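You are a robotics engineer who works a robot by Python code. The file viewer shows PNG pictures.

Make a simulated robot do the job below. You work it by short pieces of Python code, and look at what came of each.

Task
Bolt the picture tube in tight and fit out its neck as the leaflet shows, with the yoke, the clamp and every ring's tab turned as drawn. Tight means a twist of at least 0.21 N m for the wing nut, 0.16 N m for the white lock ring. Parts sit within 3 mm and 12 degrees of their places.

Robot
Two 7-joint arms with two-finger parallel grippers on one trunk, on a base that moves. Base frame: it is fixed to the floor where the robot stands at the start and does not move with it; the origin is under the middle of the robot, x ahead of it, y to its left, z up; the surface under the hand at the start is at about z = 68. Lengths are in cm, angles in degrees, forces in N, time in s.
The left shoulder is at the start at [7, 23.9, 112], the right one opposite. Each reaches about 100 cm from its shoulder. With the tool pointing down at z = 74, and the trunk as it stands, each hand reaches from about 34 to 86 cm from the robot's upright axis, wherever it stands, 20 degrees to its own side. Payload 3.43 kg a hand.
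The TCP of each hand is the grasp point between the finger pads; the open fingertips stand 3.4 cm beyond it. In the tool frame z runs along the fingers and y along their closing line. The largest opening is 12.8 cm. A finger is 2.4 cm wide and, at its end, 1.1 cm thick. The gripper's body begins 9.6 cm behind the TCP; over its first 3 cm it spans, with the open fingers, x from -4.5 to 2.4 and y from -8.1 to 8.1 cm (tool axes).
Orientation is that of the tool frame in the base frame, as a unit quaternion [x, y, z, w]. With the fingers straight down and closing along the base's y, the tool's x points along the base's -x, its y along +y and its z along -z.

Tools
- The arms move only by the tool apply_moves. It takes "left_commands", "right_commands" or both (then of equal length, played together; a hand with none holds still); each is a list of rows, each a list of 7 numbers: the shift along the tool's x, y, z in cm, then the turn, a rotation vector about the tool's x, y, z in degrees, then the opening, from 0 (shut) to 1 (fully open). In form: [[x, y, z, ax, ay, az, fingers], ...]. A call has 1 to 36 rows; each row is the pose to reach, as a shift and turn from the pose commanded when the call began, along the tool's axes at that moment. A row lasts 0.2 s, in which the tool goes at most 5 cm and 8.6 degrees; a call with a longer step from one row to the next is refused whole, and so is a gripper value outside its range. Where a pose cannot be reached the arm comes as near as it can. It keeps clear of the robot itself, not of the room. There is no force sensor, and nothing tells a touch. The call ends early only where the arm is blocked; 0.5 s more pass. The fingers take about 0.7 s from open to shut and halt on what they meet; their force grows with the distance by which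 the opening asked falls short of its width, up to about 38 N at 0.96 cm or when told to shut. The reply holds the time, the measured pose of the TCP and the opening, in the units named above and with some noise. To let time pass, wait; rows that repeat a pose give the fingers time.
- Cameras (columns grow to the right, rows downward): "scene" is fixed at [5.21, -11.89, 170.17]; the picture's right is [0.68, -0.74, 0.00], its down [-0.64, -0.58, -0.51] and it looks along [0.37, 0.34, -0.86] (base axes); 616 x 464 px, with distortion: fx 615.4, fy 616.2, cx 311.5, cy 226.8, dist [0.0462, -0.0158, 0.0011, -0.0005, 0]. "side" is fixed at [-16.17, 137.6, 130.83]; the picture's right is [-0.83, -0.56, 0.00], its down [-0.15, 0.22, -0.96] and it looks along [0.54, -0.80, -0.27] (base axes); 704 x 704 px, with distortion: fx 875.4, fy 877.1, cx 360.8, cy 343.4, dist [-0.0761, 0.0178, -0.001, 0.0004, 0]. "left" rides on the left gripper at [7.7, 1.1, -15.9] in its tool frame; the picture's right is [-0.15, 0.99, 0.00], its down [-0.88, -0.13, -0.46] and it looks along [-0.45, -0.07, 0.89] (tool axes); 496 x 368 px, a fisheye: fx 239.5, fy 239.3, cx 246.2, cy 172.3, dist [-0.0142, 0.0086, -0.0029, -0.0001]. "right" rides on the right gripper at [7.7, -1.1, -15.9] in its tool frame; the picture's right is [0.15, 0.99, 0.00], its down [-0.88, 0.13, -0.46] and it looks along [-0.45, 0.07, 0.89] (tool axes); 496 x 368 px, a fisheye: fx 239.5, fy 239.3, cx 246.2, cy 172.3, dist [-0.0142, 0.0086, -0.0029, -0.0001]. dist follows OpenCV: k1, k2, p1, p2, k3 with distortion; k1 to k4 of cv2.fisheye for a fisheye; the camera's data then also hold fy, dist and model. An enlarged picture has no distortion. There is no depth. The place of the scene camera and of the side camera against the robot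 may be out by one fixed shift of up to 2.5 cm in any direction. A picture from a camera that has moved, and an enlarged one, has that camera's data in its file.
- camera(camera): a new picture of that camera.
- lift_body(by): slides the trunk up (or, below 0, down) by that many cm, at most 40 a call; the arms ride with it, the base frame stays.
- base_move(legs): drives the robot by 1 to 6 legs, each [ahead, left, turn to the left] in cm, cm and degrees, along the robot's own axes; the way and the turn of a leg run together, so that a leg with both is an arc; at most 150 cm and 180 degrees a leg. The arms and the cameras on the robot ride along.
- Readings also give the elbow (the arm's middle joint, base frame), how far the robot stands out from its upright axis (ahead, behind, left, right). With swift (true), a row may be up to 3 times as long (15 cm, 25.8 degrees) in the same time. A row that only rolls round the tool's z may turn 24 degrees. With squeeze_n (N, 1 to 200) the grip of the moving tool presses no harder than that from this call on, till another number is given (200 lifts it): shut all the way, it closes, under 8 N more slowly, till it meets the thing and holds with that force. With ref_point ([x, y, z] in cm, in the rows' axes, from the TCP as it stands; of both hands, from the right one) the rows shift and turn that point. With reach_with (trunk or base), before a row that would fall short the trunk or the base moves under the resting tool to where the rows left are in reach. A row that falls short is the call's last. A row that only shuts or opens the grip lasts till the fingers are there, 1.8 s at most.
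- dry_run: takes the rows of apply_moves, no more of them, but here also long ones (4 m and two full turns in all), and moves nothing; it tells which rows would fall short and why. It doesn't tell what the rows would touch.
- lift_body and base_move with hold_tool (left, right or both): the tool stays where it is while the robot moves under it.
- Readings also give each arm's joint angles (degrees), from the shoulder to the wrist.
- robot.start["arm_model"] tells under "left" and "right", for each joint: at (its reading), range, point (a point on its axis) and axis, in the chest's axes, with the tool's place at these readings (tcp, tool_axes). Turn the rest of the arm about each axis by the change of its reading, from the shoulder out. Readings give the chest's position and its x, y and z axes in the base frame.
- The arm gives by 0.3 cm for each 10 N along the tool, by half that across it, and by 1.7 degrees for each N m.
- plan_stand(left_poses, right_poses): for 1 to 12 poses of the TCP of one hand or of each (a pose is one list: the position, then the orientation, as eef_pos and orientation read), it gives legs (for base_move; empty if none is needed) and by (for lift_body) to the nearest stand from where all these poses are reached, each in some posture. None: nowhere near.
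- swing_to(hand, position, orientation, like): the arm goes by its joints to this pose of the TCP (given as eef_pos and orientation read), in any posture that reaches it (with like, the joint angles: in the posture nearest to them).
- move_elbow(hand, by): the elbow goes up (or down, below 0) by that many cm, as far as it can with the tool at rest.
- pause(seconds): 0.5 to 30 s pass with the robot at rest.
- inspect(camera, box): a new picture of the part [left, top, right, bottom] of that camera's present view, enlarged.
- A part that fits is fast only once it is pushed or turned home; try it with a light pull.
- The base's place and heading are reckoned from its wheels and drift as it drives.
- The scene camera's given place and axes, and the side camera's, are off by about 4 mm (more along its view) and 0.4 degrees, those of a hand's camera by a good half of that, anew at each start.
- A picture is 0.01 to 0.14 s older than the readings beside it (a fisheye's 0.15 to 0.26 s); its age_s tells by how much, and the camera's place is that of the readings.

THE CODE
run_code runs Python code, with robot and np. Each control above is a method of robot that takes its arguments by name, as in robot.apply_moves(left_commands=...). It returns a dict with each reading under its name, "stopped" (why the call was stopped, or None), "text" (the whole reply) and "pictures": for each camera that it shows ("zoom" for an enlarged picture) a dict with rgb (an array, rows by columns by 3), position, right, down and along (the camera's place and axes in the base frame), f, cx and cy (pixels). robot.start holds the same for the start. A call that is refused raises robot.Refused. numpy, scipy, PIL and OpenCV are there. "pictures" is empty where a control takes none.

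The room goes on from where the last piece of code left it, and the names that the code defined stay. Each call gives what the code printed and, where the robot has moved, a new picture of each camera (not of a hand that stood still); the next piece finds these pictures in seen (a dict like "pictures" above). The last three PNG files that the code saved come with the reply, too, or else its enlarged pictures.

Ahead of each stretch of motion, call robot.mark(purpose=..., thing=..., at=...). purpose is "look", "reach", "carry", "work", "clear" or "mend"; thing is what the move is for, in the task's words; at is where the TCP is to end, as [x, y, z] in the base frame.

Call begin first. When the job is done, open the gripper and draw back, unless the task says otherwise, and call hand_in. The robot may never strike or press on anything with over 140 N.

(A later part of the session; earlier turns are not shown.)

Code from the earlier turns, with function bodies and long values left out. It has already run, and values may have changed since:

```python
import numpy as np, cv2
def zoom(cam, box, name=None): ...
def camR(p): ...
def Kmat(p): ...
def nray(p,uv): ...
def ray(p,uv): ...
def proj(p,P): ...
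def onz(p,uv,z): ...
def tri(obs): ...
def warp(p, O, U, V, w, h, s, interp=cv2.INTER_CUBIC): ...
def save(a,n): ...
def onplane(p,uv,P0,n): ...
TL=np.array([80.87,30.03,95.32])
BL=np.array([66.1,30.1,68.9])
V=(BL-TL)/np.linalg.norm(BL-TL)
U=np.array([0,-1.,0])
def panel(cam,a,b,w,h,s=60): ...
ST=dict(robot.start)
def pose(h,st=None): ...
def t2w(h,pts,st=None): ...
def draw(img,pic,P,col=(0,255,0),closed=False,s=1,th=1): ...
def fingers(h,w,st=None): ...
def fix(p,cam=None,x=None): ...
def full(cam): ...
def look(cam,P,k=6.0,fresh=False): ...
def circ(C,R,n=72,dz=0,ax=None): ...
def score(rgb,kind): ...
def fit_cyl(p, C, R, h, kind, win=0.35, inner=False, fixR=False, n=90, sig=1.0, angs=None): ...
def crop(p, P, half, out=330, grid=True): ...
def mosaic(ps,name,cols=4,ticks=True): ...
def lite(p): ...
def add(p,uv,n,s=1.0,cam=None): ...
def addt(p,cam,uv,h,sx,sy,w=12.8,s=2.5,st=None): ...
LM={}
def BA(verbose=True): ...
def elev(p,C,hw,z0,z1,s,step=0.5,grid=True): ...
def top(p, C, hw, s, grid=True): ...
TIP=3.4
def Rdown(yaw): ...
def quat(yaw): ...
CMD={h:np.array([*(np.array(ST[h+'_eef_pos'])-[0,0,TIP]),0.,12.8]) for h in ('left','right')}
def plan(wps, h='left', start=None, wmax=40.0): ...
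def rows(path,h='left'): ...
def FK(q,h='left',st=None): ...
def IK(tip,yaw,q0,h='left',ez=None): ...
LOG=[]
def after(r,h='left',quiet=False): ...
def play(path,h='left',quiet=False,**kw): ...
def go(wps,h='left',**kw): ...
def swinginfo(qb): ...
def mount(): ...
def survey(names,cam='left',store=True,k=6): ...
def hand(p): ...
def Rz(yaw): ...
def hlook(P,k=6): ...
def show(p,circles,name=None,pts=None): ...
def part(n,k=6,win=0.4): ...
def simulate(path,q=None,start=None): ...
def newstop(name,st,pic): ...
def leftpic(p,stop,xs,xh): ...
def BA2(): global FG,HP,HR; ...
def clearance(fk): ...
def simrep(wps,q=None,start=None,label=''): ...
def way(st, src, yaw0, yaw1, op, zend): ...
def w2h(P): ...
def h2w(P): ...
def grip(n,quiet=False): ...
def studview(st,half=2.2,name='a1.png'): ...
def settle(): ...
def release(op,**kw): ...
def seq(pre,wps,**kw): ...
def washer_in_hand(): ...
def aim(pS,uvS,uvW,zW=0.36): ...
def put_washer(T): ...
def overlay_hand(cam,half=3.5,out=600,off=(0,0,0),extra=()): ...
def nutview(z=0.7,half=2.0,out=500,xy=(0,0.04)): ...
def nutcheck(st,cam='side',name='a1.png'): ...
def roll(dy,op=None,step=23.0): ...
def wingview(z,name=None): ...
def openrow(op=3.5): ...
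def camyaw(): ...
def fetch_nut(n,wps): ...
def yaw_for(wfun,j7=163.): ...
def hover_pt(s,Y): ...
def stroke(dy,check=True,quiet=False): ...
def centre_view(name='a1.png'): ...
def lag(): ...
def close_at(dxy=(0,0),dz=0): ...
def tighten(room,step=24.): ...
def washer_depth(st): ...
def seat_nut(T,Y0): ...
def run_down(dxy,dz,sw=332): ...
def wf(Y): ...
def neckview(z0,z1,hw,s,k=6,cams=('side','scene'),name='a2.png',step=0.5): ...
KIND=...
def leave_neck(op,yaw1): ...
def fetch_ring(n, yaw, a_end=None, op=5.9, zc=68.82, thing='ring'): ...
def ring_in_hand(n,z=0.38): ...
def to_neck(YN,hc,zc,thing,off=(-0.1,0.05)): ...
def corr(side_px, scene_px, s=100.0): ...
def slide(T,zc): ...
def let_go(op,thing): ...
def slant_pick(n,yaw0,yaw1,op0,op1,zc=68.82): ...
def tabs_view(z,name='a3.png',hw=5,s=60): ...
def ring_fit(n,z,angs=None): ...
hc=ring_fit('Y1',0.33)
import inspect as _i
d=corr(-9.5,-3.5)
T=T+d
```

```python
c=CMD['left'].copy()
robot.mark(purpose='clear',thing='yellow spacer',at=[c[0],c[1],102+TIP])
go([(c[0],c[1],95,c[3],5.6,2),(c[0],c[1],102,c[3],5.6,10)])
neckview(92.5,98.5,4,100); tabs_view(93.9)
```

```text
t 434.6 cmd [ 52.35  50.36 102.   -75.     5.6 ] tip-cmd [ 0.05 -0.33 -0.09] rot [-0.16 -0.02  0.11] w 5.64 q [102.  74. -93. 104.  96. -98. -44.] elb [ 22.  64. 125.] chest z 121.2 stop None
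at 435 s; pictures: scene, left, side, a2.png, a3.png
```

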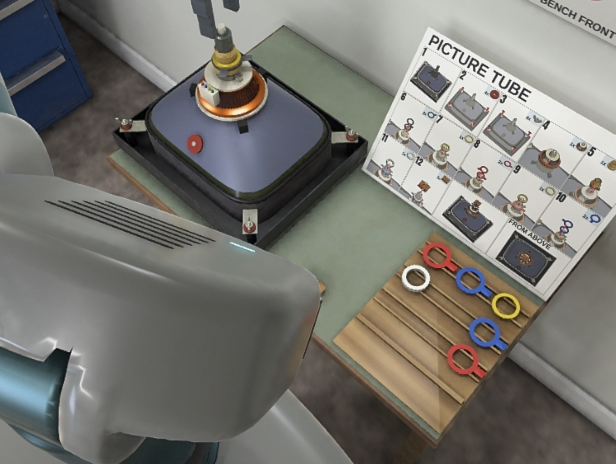

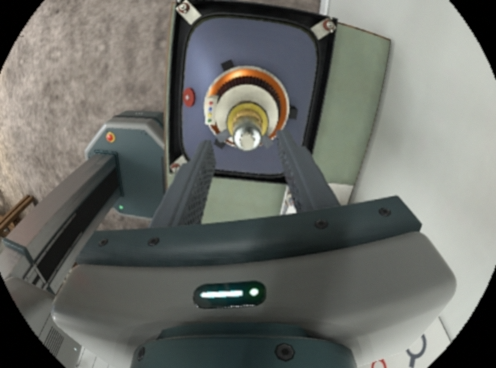

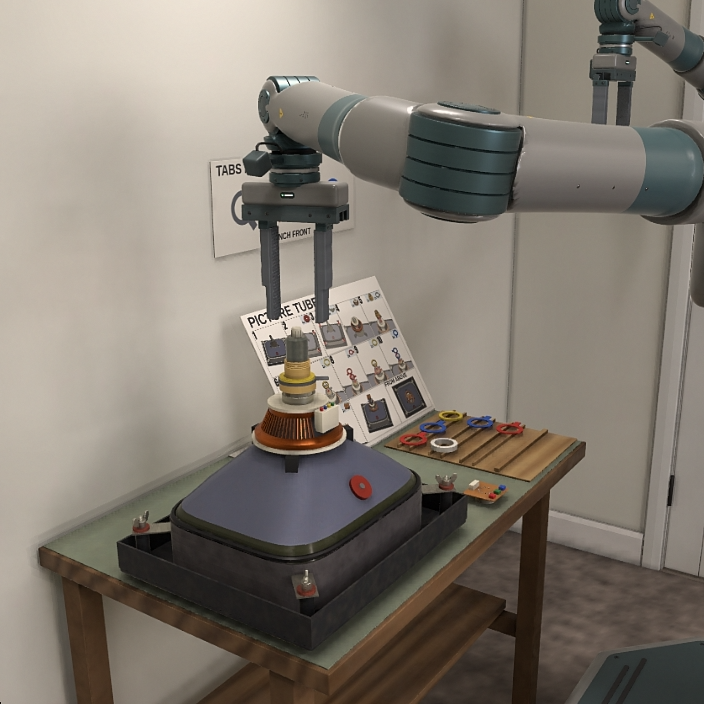

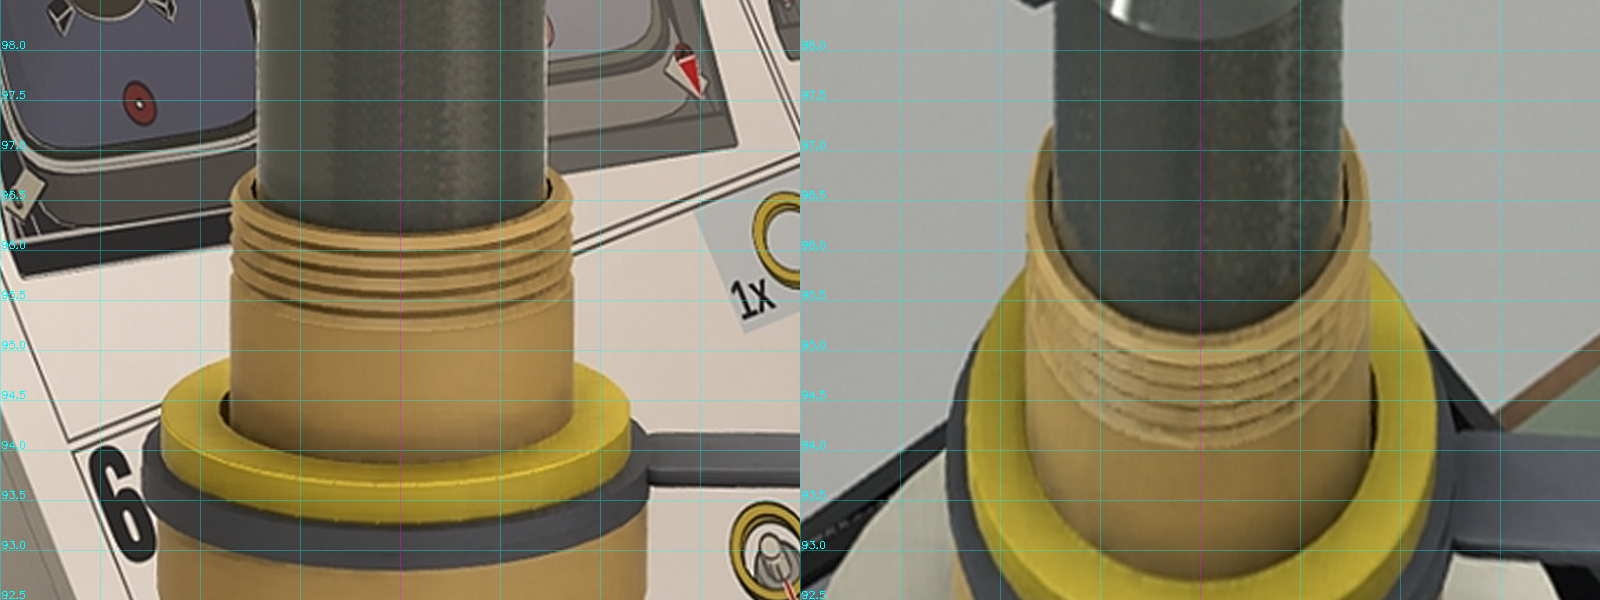

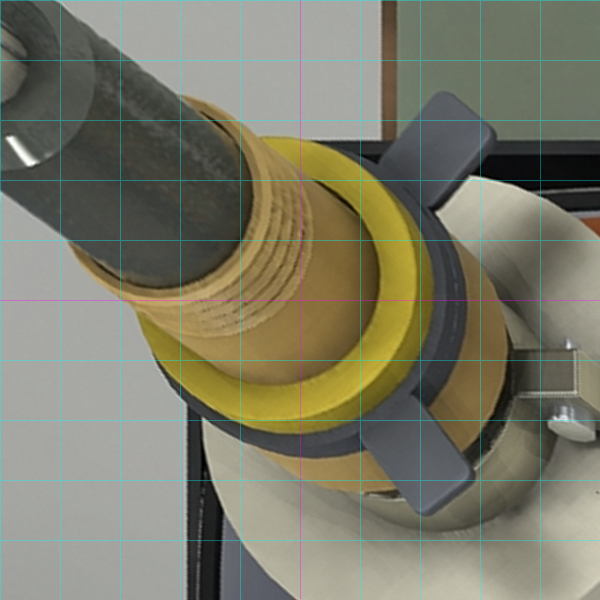

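```python
fetch_ring('R1',-50,a_end=-63,op=6.4,thing='red ring')
p,f=part('R1',k=4); print(h2w(f['C']),f['inl'],LM['R1'])
C=np.array([*LM['R1'][:2],69.2]); save(top(look('left',C,2.0),C,7,50),'a1.png')
```

```text
rows 21 clear 14.4 err 0.00 q [  72.    6. -106.   97.   70.  -75.   46.]
t 439.9 cmd [ 46.98  -7.52  70.6  -50.     6.4 ] tip-cmd [ 0.02  0.   -0.09] rot [ 0.15  0.06 -0.05] w 6.39 q [  73.    5. -107.   98.   70.  -74.   47.] elb [ 48.  25. 108.] chest z 121.34 stop None
R1 in hand [-0.   -0.08 -1.39] -> cmd xy [46.92 -7.57 69.19] d [-0.06 -0.05  0.  ] R 2.548 med 0.27 inl 82
[46.92 -7.57 69.19] 82 [46.98 -7.52 69.19]
at 440 s; pictures: scene, left, side, a1.png
```

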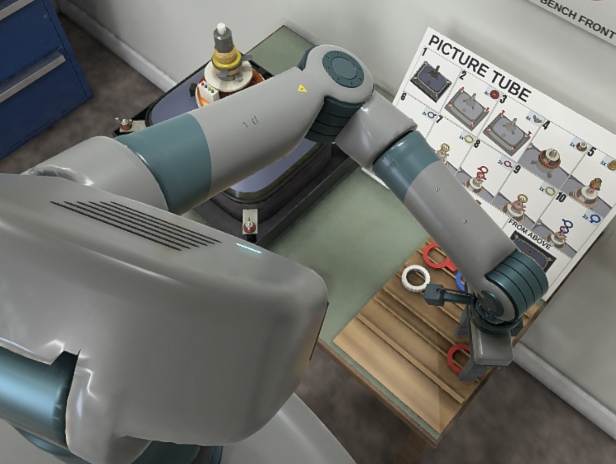

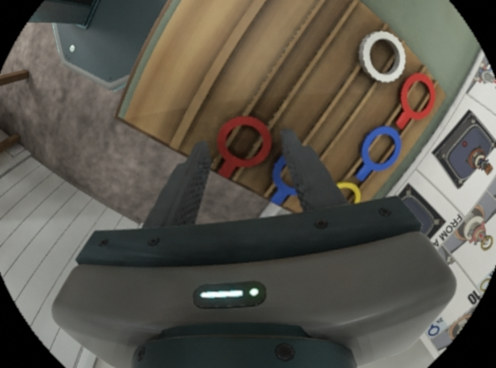

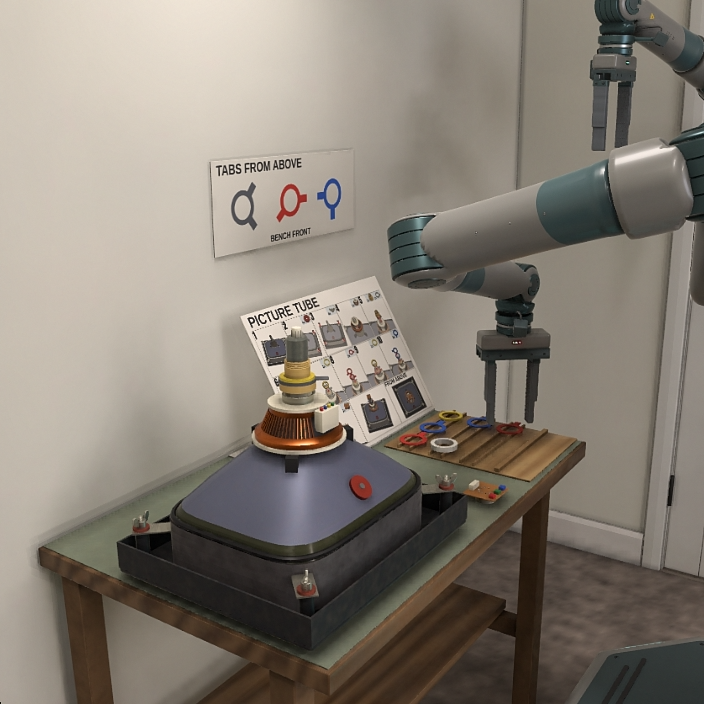

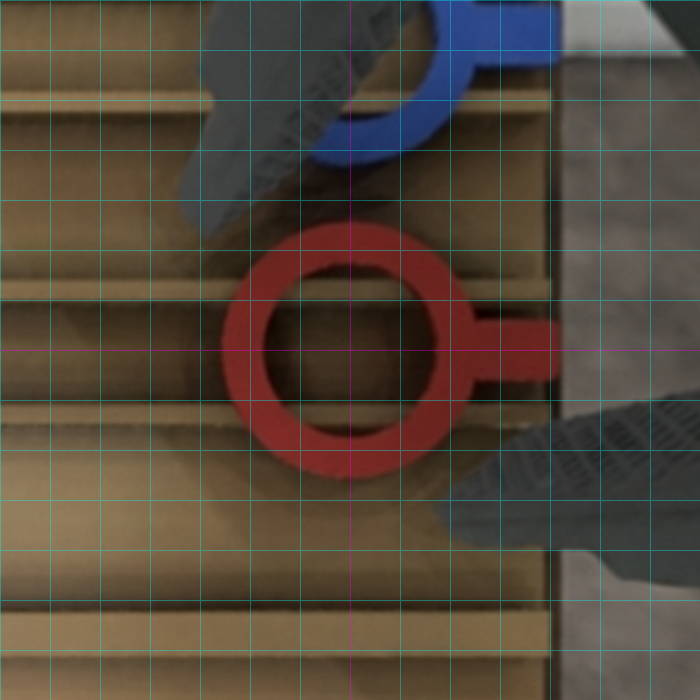

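```python
slant_pick('R1',-50,-63,6.4,5.55); settle()
p,im=ring_in_hand('R1'); save(im,'a1.png'); hc=ring_fit('R1',0.38)
```

```text
R1 in hand [-0.   -0.08 -1.39] -> cmd xy [46.92 -7.57 69.19] d [-0.06 -0.05  0.  ] R 2.548 med 0.28 inl 83
t 442.0 cmd [ 46.92  -7.57  68.82 -58.67   5.55] tip-cmd [0.15 0.01 0.02] rot [0.21 0.14 0.16] w 5.6 q [  72.    5. -109.   96.   69.  -73.   39.] elb [ 47.  25. 107.] chest z 121.34 stop None
t 442.9 cmd [ 46.92  -7.57  68.82 -63.     0.  ] tip-cmd [ 0.12 -0.05  0.04] rot [-0.06 -0.1   0.23] w 4.96 q [  72.    5. -109.   96.   69.  -72.   35.] elb [ 48.  24. 108.] chest z 121.34 stop None
R1 in hand [-0.06  0.03  0.38] inl 79
at 443 s; pictures: scene, left, side, a1.png
```

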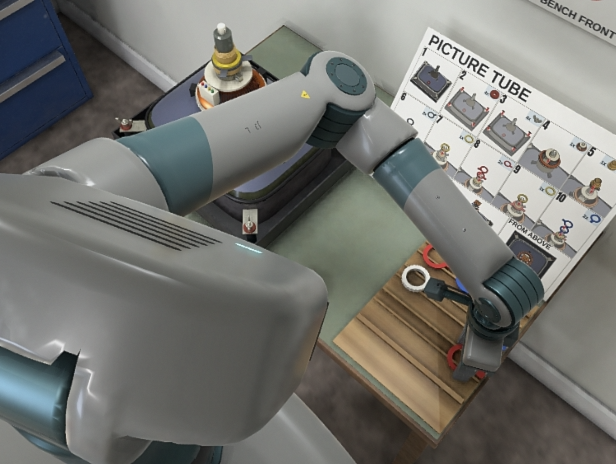

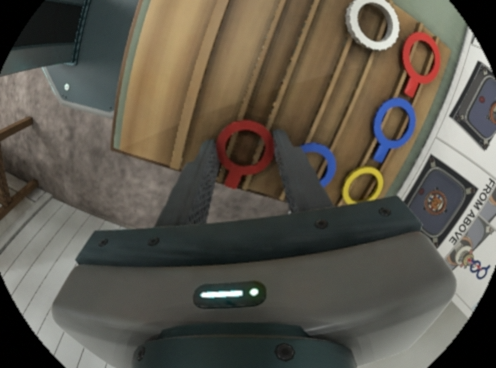

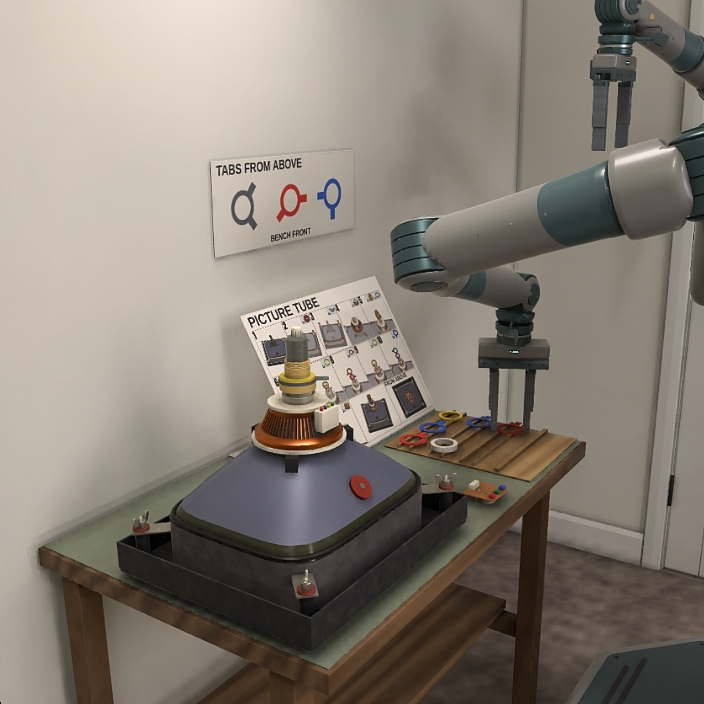

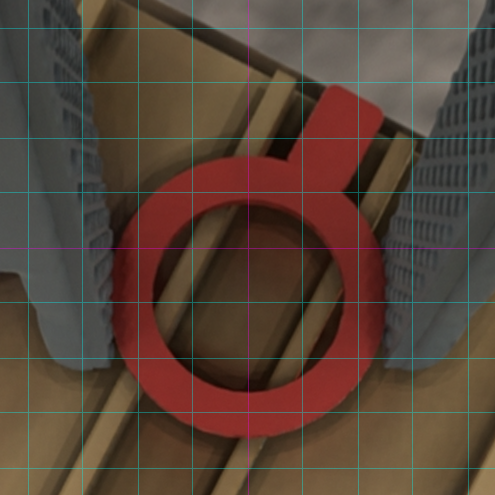

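```python
T=to_neck(-61.8,hc[:2],97.0,'red ring',off=(-0.1,-0.02))
print(T, ST['left_width'])
neckview(93.5,99.5,4,100)
p,im=ring_in_hand('R1'); save(im,'a1.png')
```

```text
rows 27 clear 11.0 err 0.00 q [100.  75. -99. 104.  93. -90. -32.]
t 450.0 cmd [ 52.4   50.34  97.   -61.8    0.  ] tip-cmd [-0.01 -0.05 -0.03] rot [ 0.06  0.1  -0.05] w 4.95 q [100.  75. -98. 105.  93. -91. -32.] elb [ 21.  64. 124.] chest z 121.58 stop None
[52.4  50.34] 4.95
at 450 s; pictures: scene, left, side, a2.png, a1.png
```

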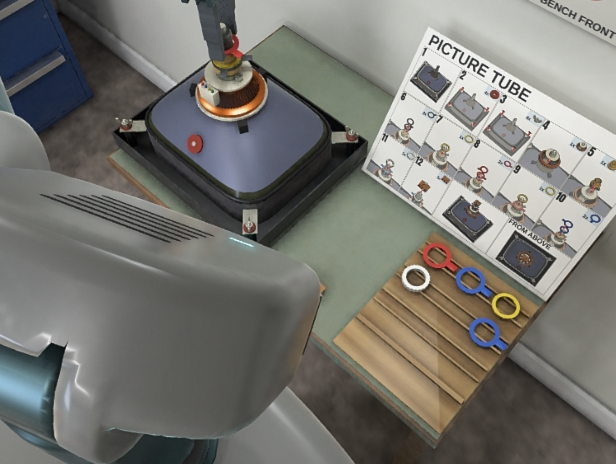

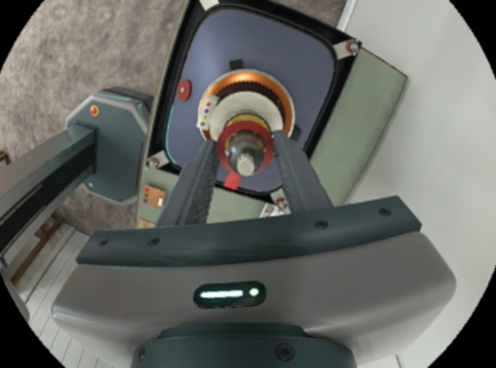

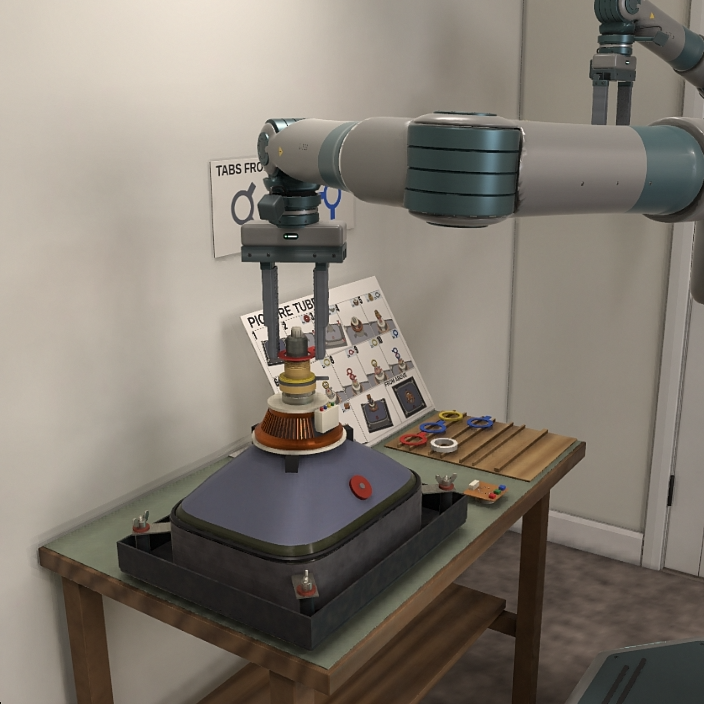

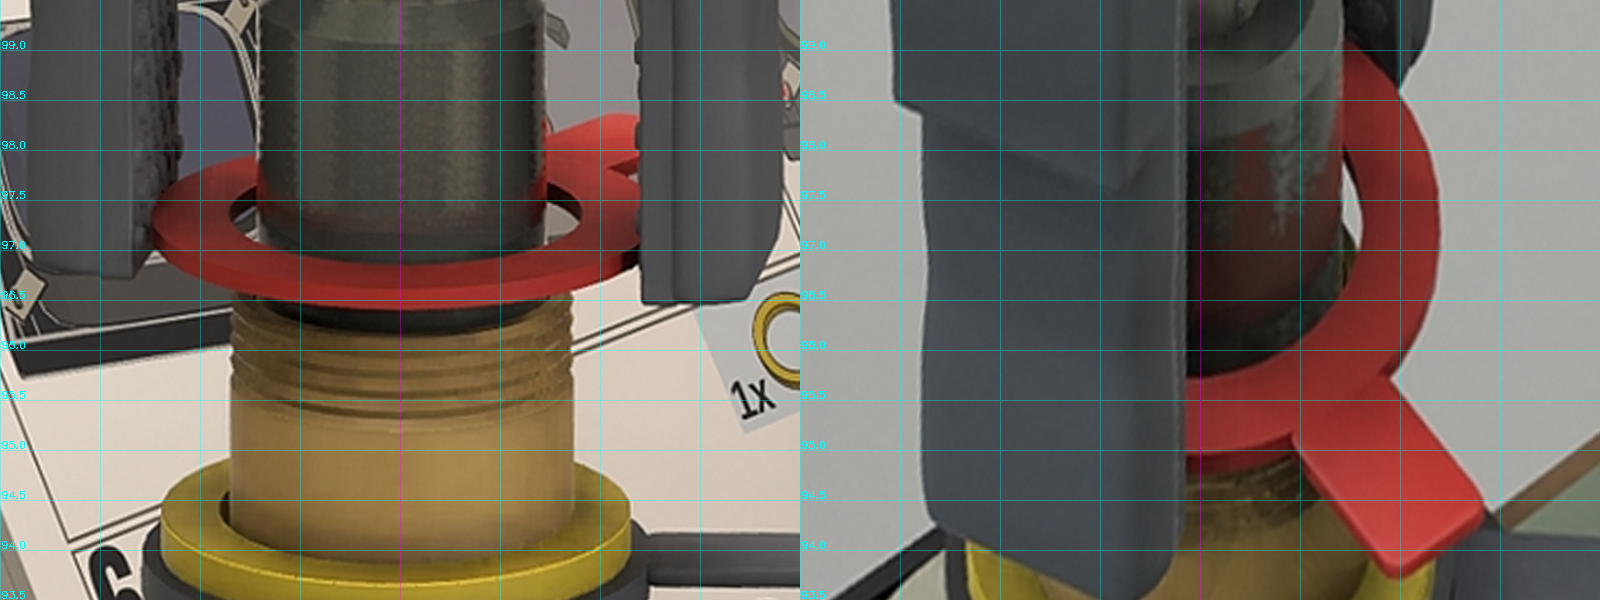

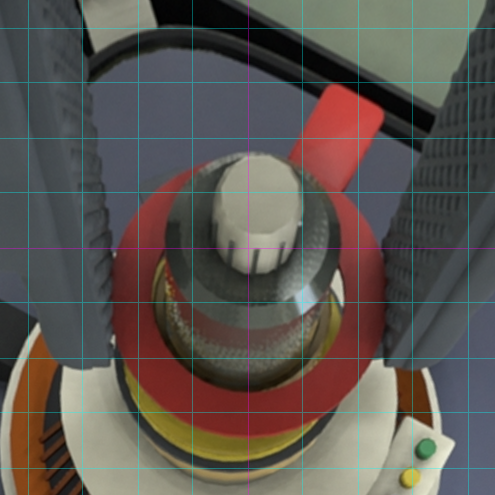

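```python
d=corr(3.5,-12.5); print(d); T=T+d
robot.mark(purpose='carry',thing='red ring',at=[T[0],T[1],94.5+TIP])
slide(T,94.5); settle()
neckview(92.5,98.5,4,100)
```

```text
[ 0.1  -0.07]
t 452.0 cmd [ 52.5   50.27  94.5  -61.8    0.  ] tip-cmd [ 0.09  0.02 -0.05] rot [-0.04  0.16 -0.05] w 4.95 q [ 97.  74. -99. 105.  92. -88. -32.] elb [ 22.  64. 123.] chest z 121.58 stop None
at 453 s; pictures: scene, left, side, a2.png
```

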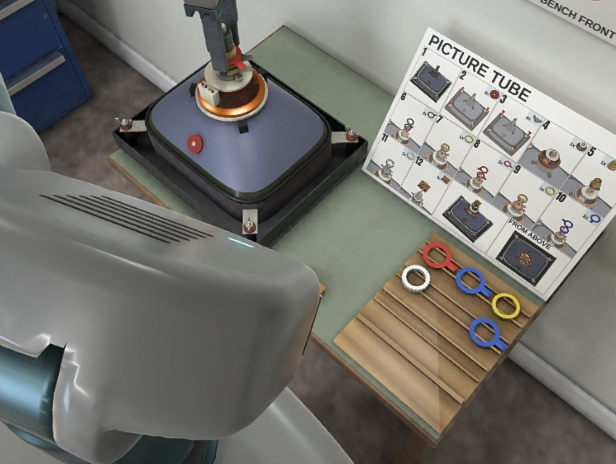

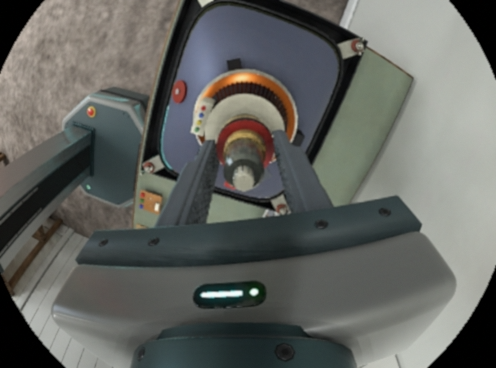

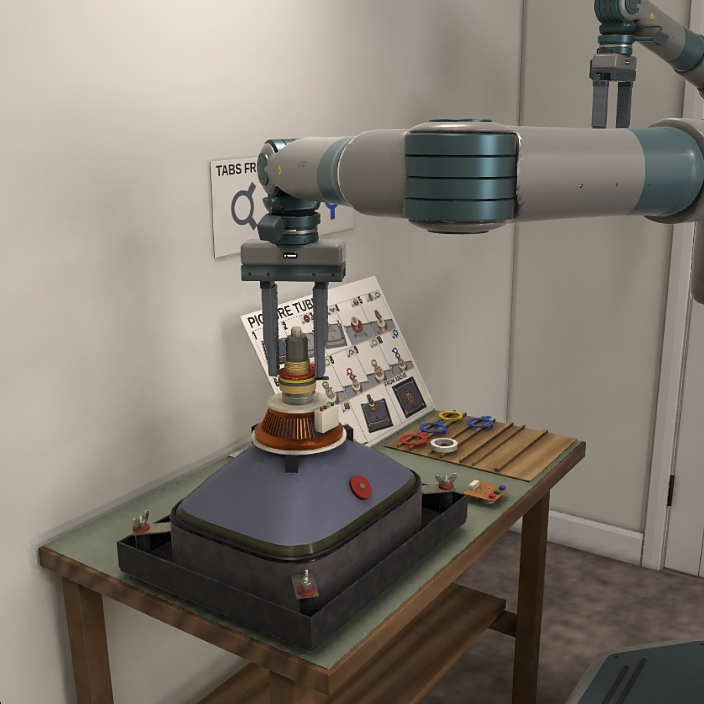

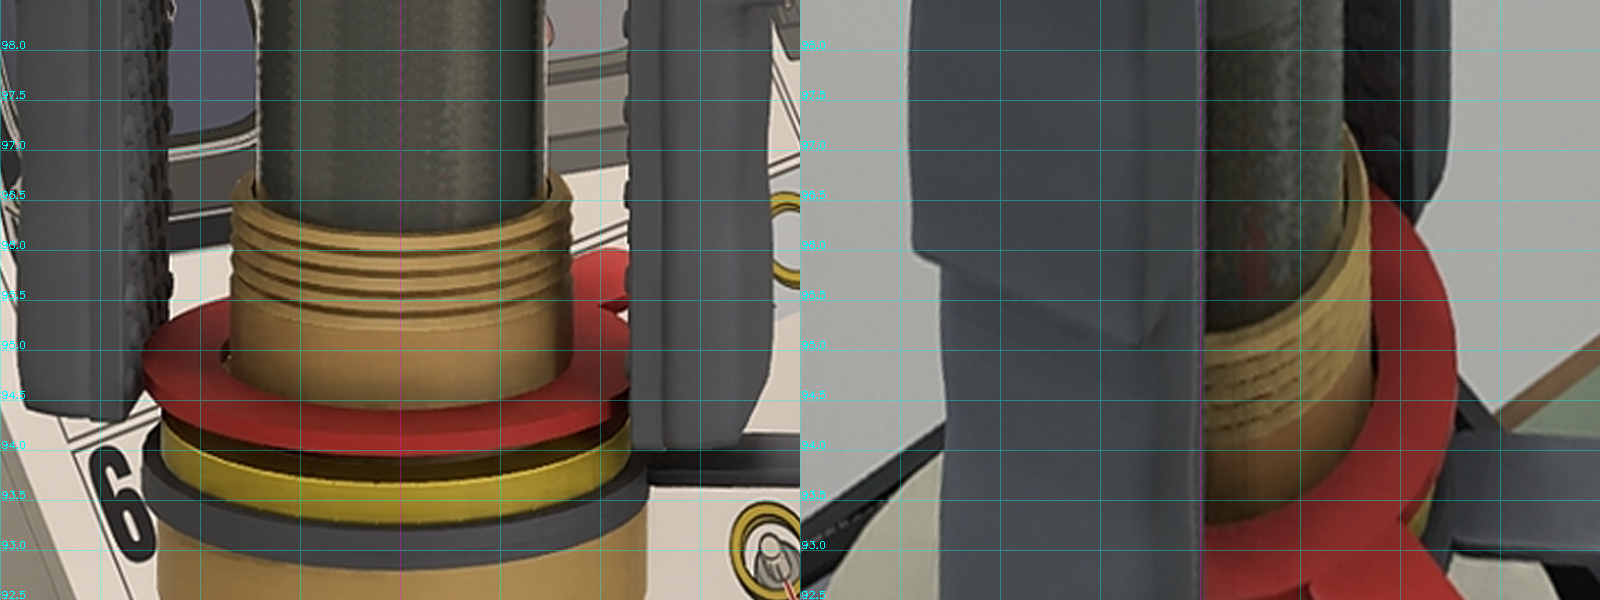

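```python
let_go(5.9,'red ring'); settle()
neckview(92.5,98.5,4,100); tabs_view(94.6)
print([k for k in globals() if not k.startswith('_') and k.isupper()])
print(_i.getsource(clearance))
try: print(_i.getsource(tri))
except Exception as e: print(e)
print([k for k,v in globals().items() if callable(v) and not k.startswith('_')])
```

```text
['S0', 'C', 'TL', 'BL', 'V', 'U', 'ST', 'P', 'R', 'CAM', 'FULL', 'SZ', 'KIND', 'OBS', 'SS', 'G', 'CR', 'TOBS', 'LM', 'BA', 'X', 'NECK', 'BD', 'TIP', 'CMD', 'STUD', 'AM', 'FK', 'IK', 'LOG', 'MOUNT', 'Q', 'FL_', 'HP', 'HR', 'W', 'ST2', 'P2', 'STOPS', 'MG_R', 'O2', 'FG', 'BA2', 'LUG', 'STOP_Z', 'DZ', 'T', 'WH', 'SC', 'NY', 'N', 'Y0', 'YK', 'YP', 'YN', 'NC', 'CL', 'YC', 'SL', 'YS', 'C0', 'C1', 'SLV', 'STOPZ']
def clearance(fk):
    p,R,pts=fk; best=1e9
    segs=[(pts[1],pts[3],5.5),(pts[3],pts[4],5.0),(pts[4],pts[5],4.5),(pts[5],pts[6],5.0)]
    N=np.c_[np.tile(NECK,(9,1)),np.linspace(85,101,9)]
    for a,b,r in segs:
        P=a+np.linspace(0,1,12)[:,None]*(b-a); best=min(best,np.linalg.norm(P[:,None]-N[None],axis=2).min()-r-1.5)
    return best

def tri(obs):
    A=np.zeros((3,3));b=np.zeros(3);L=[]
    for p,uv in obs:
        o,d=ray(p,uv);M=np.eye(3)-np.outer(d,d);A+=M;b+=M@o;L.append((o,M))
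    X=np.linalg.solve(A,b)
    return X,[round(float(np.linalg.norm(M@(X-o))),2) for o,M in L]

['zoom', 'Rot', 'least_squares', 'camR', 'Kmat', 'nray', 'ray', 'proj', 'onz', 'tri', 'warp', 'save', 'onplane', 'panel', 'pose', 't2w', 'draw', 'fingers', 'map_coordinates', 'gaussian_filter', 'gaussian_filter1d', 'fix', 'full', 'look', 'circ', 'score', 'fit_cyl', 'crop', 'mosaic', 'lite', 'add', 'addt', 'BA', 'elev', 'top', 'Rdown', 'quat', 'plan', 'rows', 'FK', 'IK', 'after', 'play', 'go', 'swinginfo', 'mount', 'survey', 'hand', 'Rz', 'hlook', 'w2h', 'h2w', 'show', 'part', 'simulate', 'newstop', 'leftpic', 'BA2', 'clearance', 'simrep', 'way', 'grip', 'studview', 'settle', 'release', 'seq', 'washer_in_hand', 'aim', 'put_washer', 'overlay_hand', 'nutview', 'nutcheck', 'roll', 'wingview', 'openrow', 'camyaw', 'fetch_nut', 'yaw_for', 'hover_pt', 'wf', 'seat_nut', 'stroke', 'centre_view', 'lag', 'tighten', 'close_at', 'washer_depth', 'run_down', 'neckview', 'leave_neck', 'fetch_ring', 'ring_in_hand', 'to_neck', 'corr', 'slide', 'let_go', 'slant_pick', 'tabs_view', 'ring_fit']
at 454 s; pictures: scene, left, side, a2.png, a3.png
```

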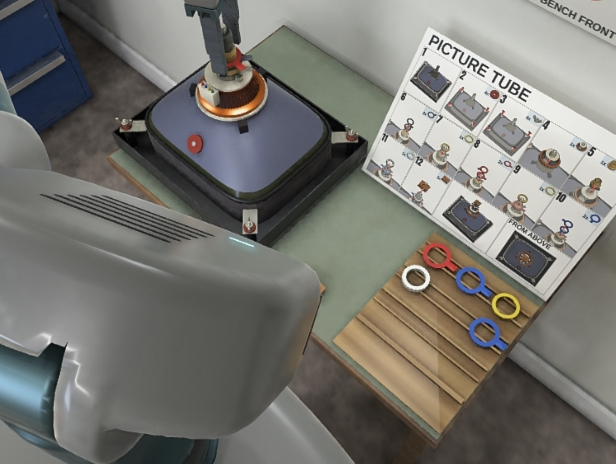

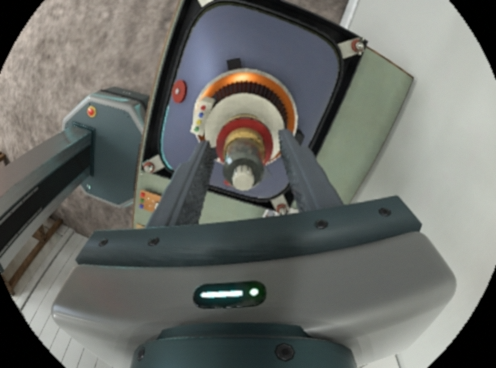

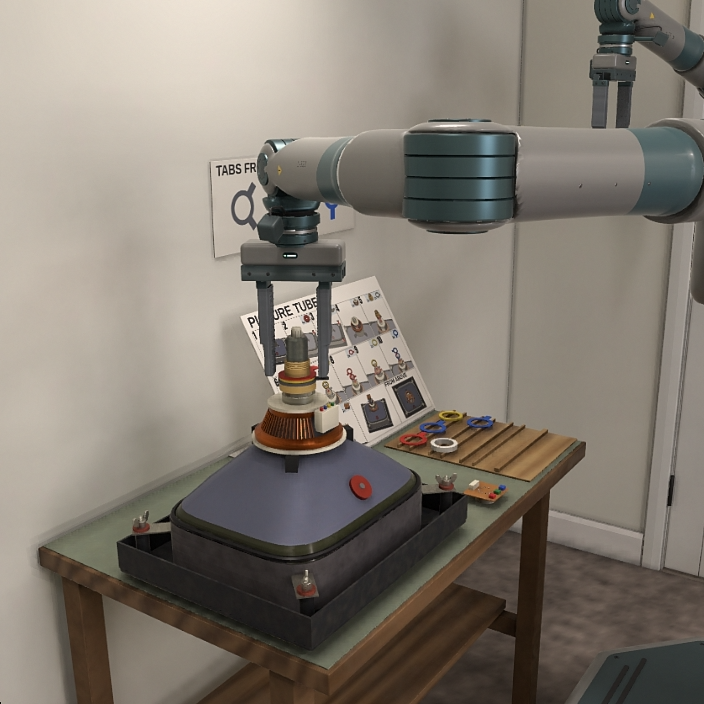

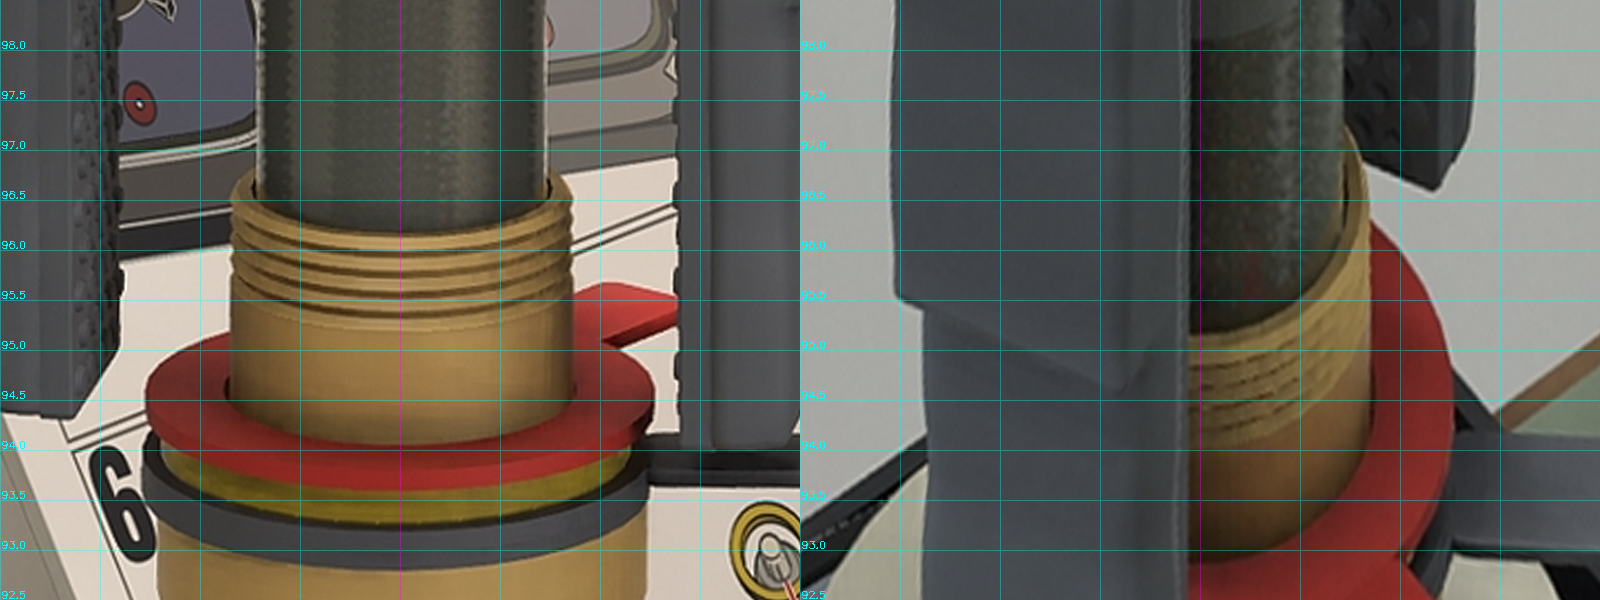

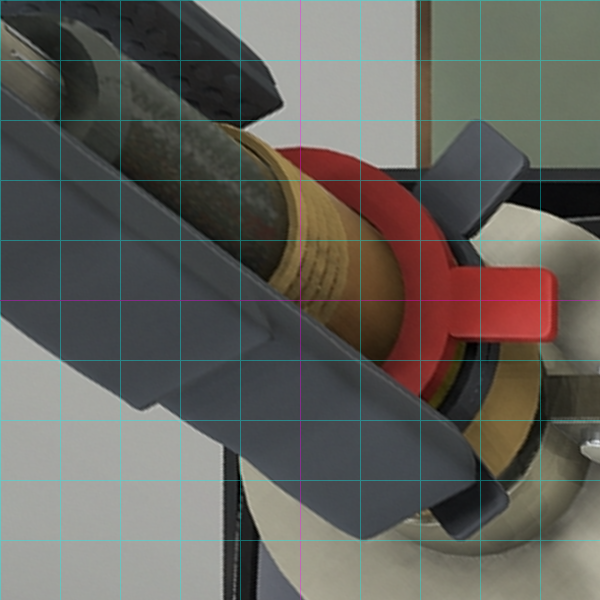

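```python
print(TL,BL,V,U)
ps=fix(seen['scene'],'scene') if True else None
pd=fix(seen['side'],'side')
for a,b in [((431,27),(241,315)),((361,168),(287,453))]:
    print(tri([(ps,a),(pd,b)]))
print(onz(ps,(361,168),68.06),onz(ps,(545,302),68.06))
```

```text
[80.87 30.03 95.32] [66.1 30.1 68.9] [-0.49  0.   -0.87] [ 0. -1.  0.]
(array([80.73, 29.46, 94.59]), [0.02, 0.02])
(array([67.57, 30.72, 71.  ]), [3.01, 3.01])
[66.   30.3  68.06] [ 65.61 -12.09  68.06]
at 454 s; pictures: none, as the robot has not moved
```

```python
fetch_ring('R2',50,a_end=63,op=6.4,thing='red ring')
p,f=part('R2',k=4); print(h2w(f['C']),f['inl'],LM['R2'])
C=np.array([*LM['R2'][:2],69.2]); save(top(look('left',C,2.0),C,7,50),'a1.png'); tabs_view(94.6)
```

```text
rows 22 clear 9.4 err 0.00 q [  75.   20. -105.   87.   76.  -70.  121.]
t 459.3 cmd [59.69  7.08 70.6  50.    6.4 ] tip-cmd [ 0.07  0.26 -0.16] rot [ 0.1   0.05 -0.2 ] w 6.37 q [  76.   20. -106.   88.   76.  -69.  122.] elb [ 47.  36. 111.] chest z 121.48 stop None
R2 in hand [-0.26 -0.18 -1.46] -> cmd xy [59.66  6.77 69.12] d [-0.03 -0.32  0.  ] R 2.579 med 0.27 inl 73
[59.66  6.77 69.12] 73 [59.69  7.08 69.12]
at 460 s; pictures: scene, left, side, a1.png, a3.png
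```

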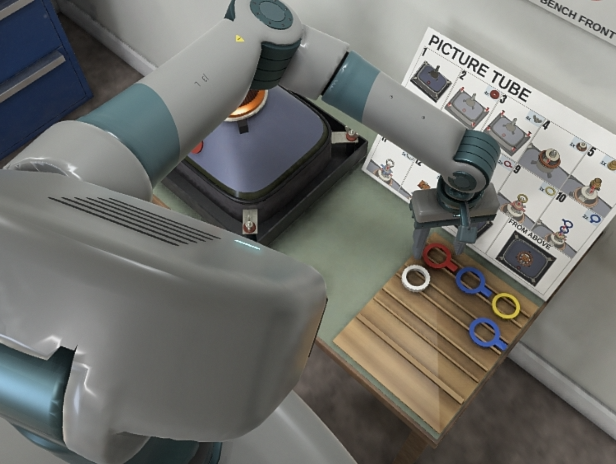

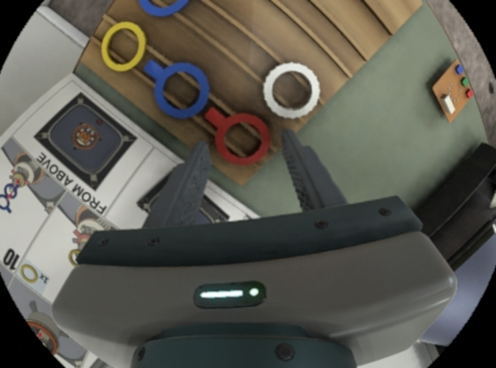

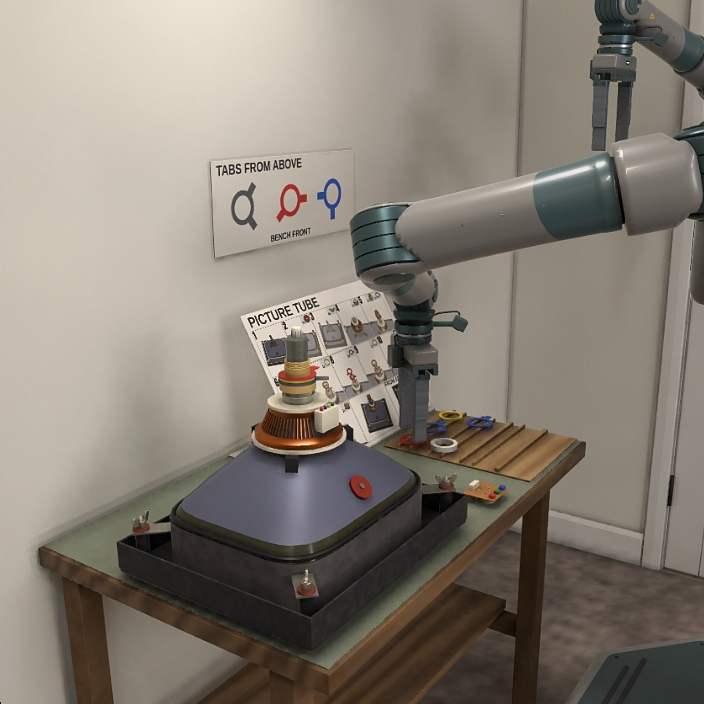

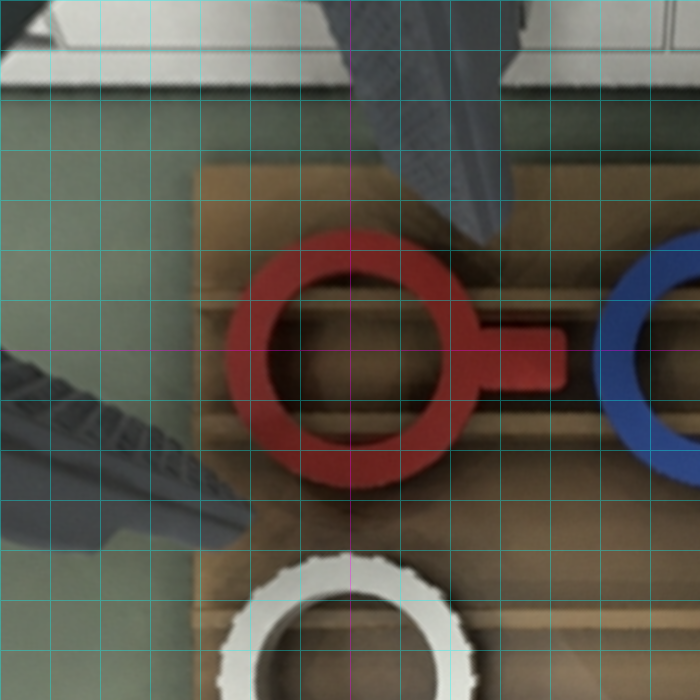

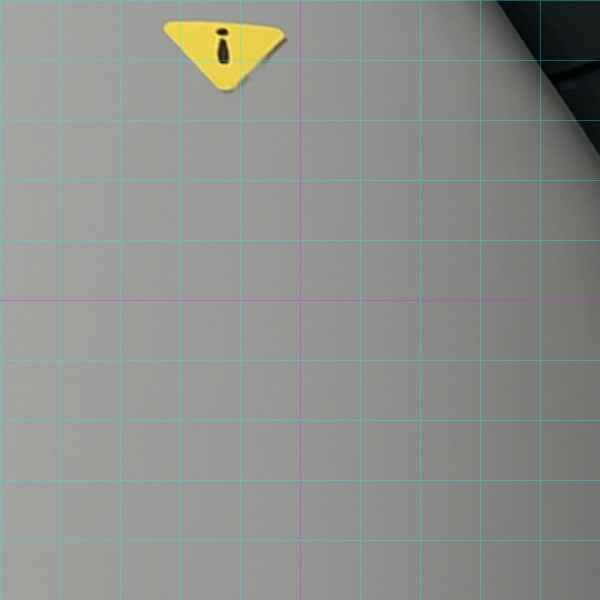

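```python
def slant_pick2(C,yaw0,yaw1,op0,op1,zc=68.82,sq=14):
    go([(C[0],C[1],69.9,yaw0,op0,3),(C[0],C[1],zc,yaw0,op0,3),(C[0],C[1],zc,(yaw0+2*yaw1)/3,op1,3)])
    c=CMD['left'].copy(); c[3]=yaw1; c[4]=0; play([c],squeeze_n=sq)
slant_pick2((59.65,6.86),50,62.5,6.4,5.55,zc=68.84); settle()
p,im=ring_in_hand('R2'); save(im,'a1.png'); hc=ring_fit('R2',0.38,angs=np.r_[-55:56:2,125:156:2,240:250:2])
```

```text
t 461.5 cmd [59.65  6.86 68.84 58.33  5.55] tip-cmd [-0.1  0.   0. ] rot [ 0.04  0.16 -0.02] w 5.74 q [  74.   20. -106.   86.   75.  -69.  130.] elb [ 46.  36. 109.] chest z 121.48 stop None
t 462.3 cmd [59.65  6.86 68.84 62.5   0.  ] tip-cmd [-0.02 -0.05  0.03] rot [-0.02  0.26  0.02] w 4.97 q [  74.   20. -105.   86.   75.  -69.  134.] elb [ 47.  35. 109.] chest z 121.48 stop None
R2 in hand [0.06 0.04 0.38] inl 70
at 463 s; pictures: scene, left, side, a1.png
```

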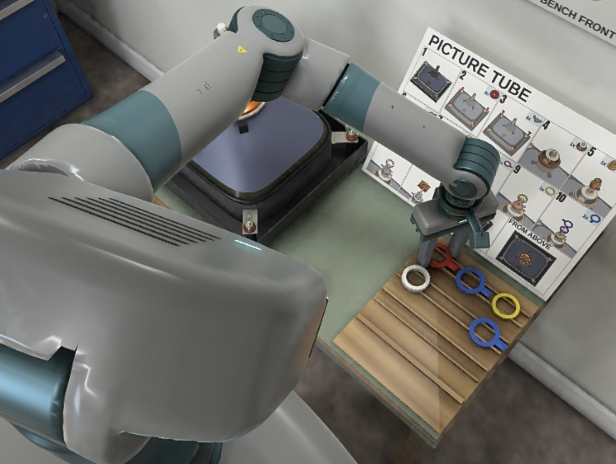

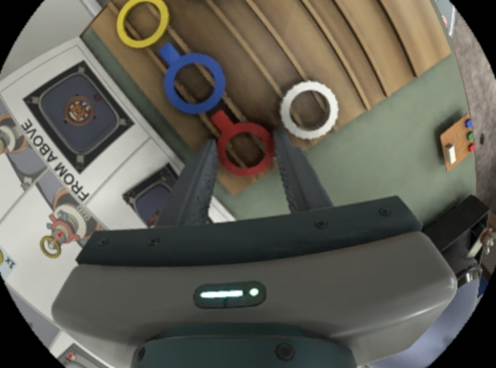

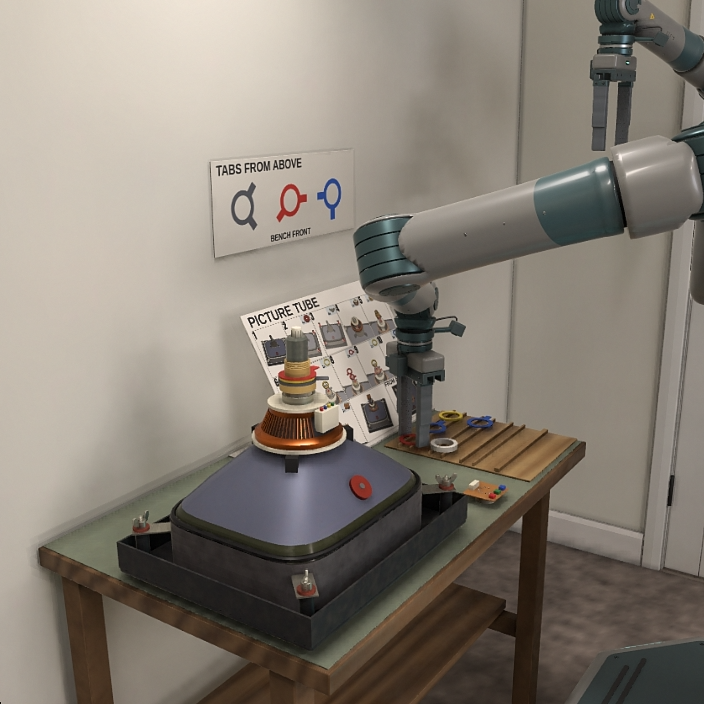

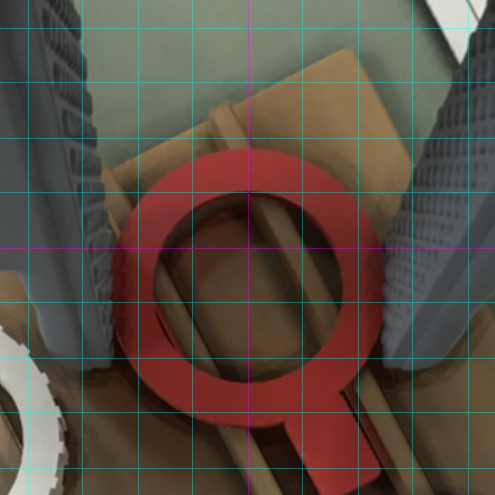

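```python
T=to_neck(-77.7,hc[:2],97.0,'red ring',off=(-0.05,-0.05))
print(T, ST['left_width'])
neckview(93.5,99.5,4,100)
p,im=ring_in_hand('R2'); save(top(p,np.array([0,0.04,0.48]),5,55),'a1.png')
```

```text
rows 29 clear 11.0 err 0.00 q [100.  75. -99. 104.  93. -90. -48.]
t 469.7 cmd [ 52.4   50.42  97.   -77.7    0.  ] tip-cmd [0.   0.1  0.22] rot [ 0.02 -0.16  0.2 ] w 4.96 q [100.  75. -98. 105.  93. -91. -48.] elb [ 21.  65. 124.] chest z 121.43 stop None
[52.4  50.42] 4.96
at 470 s; pictures: scene, left, side, a2.png, a1.png
```

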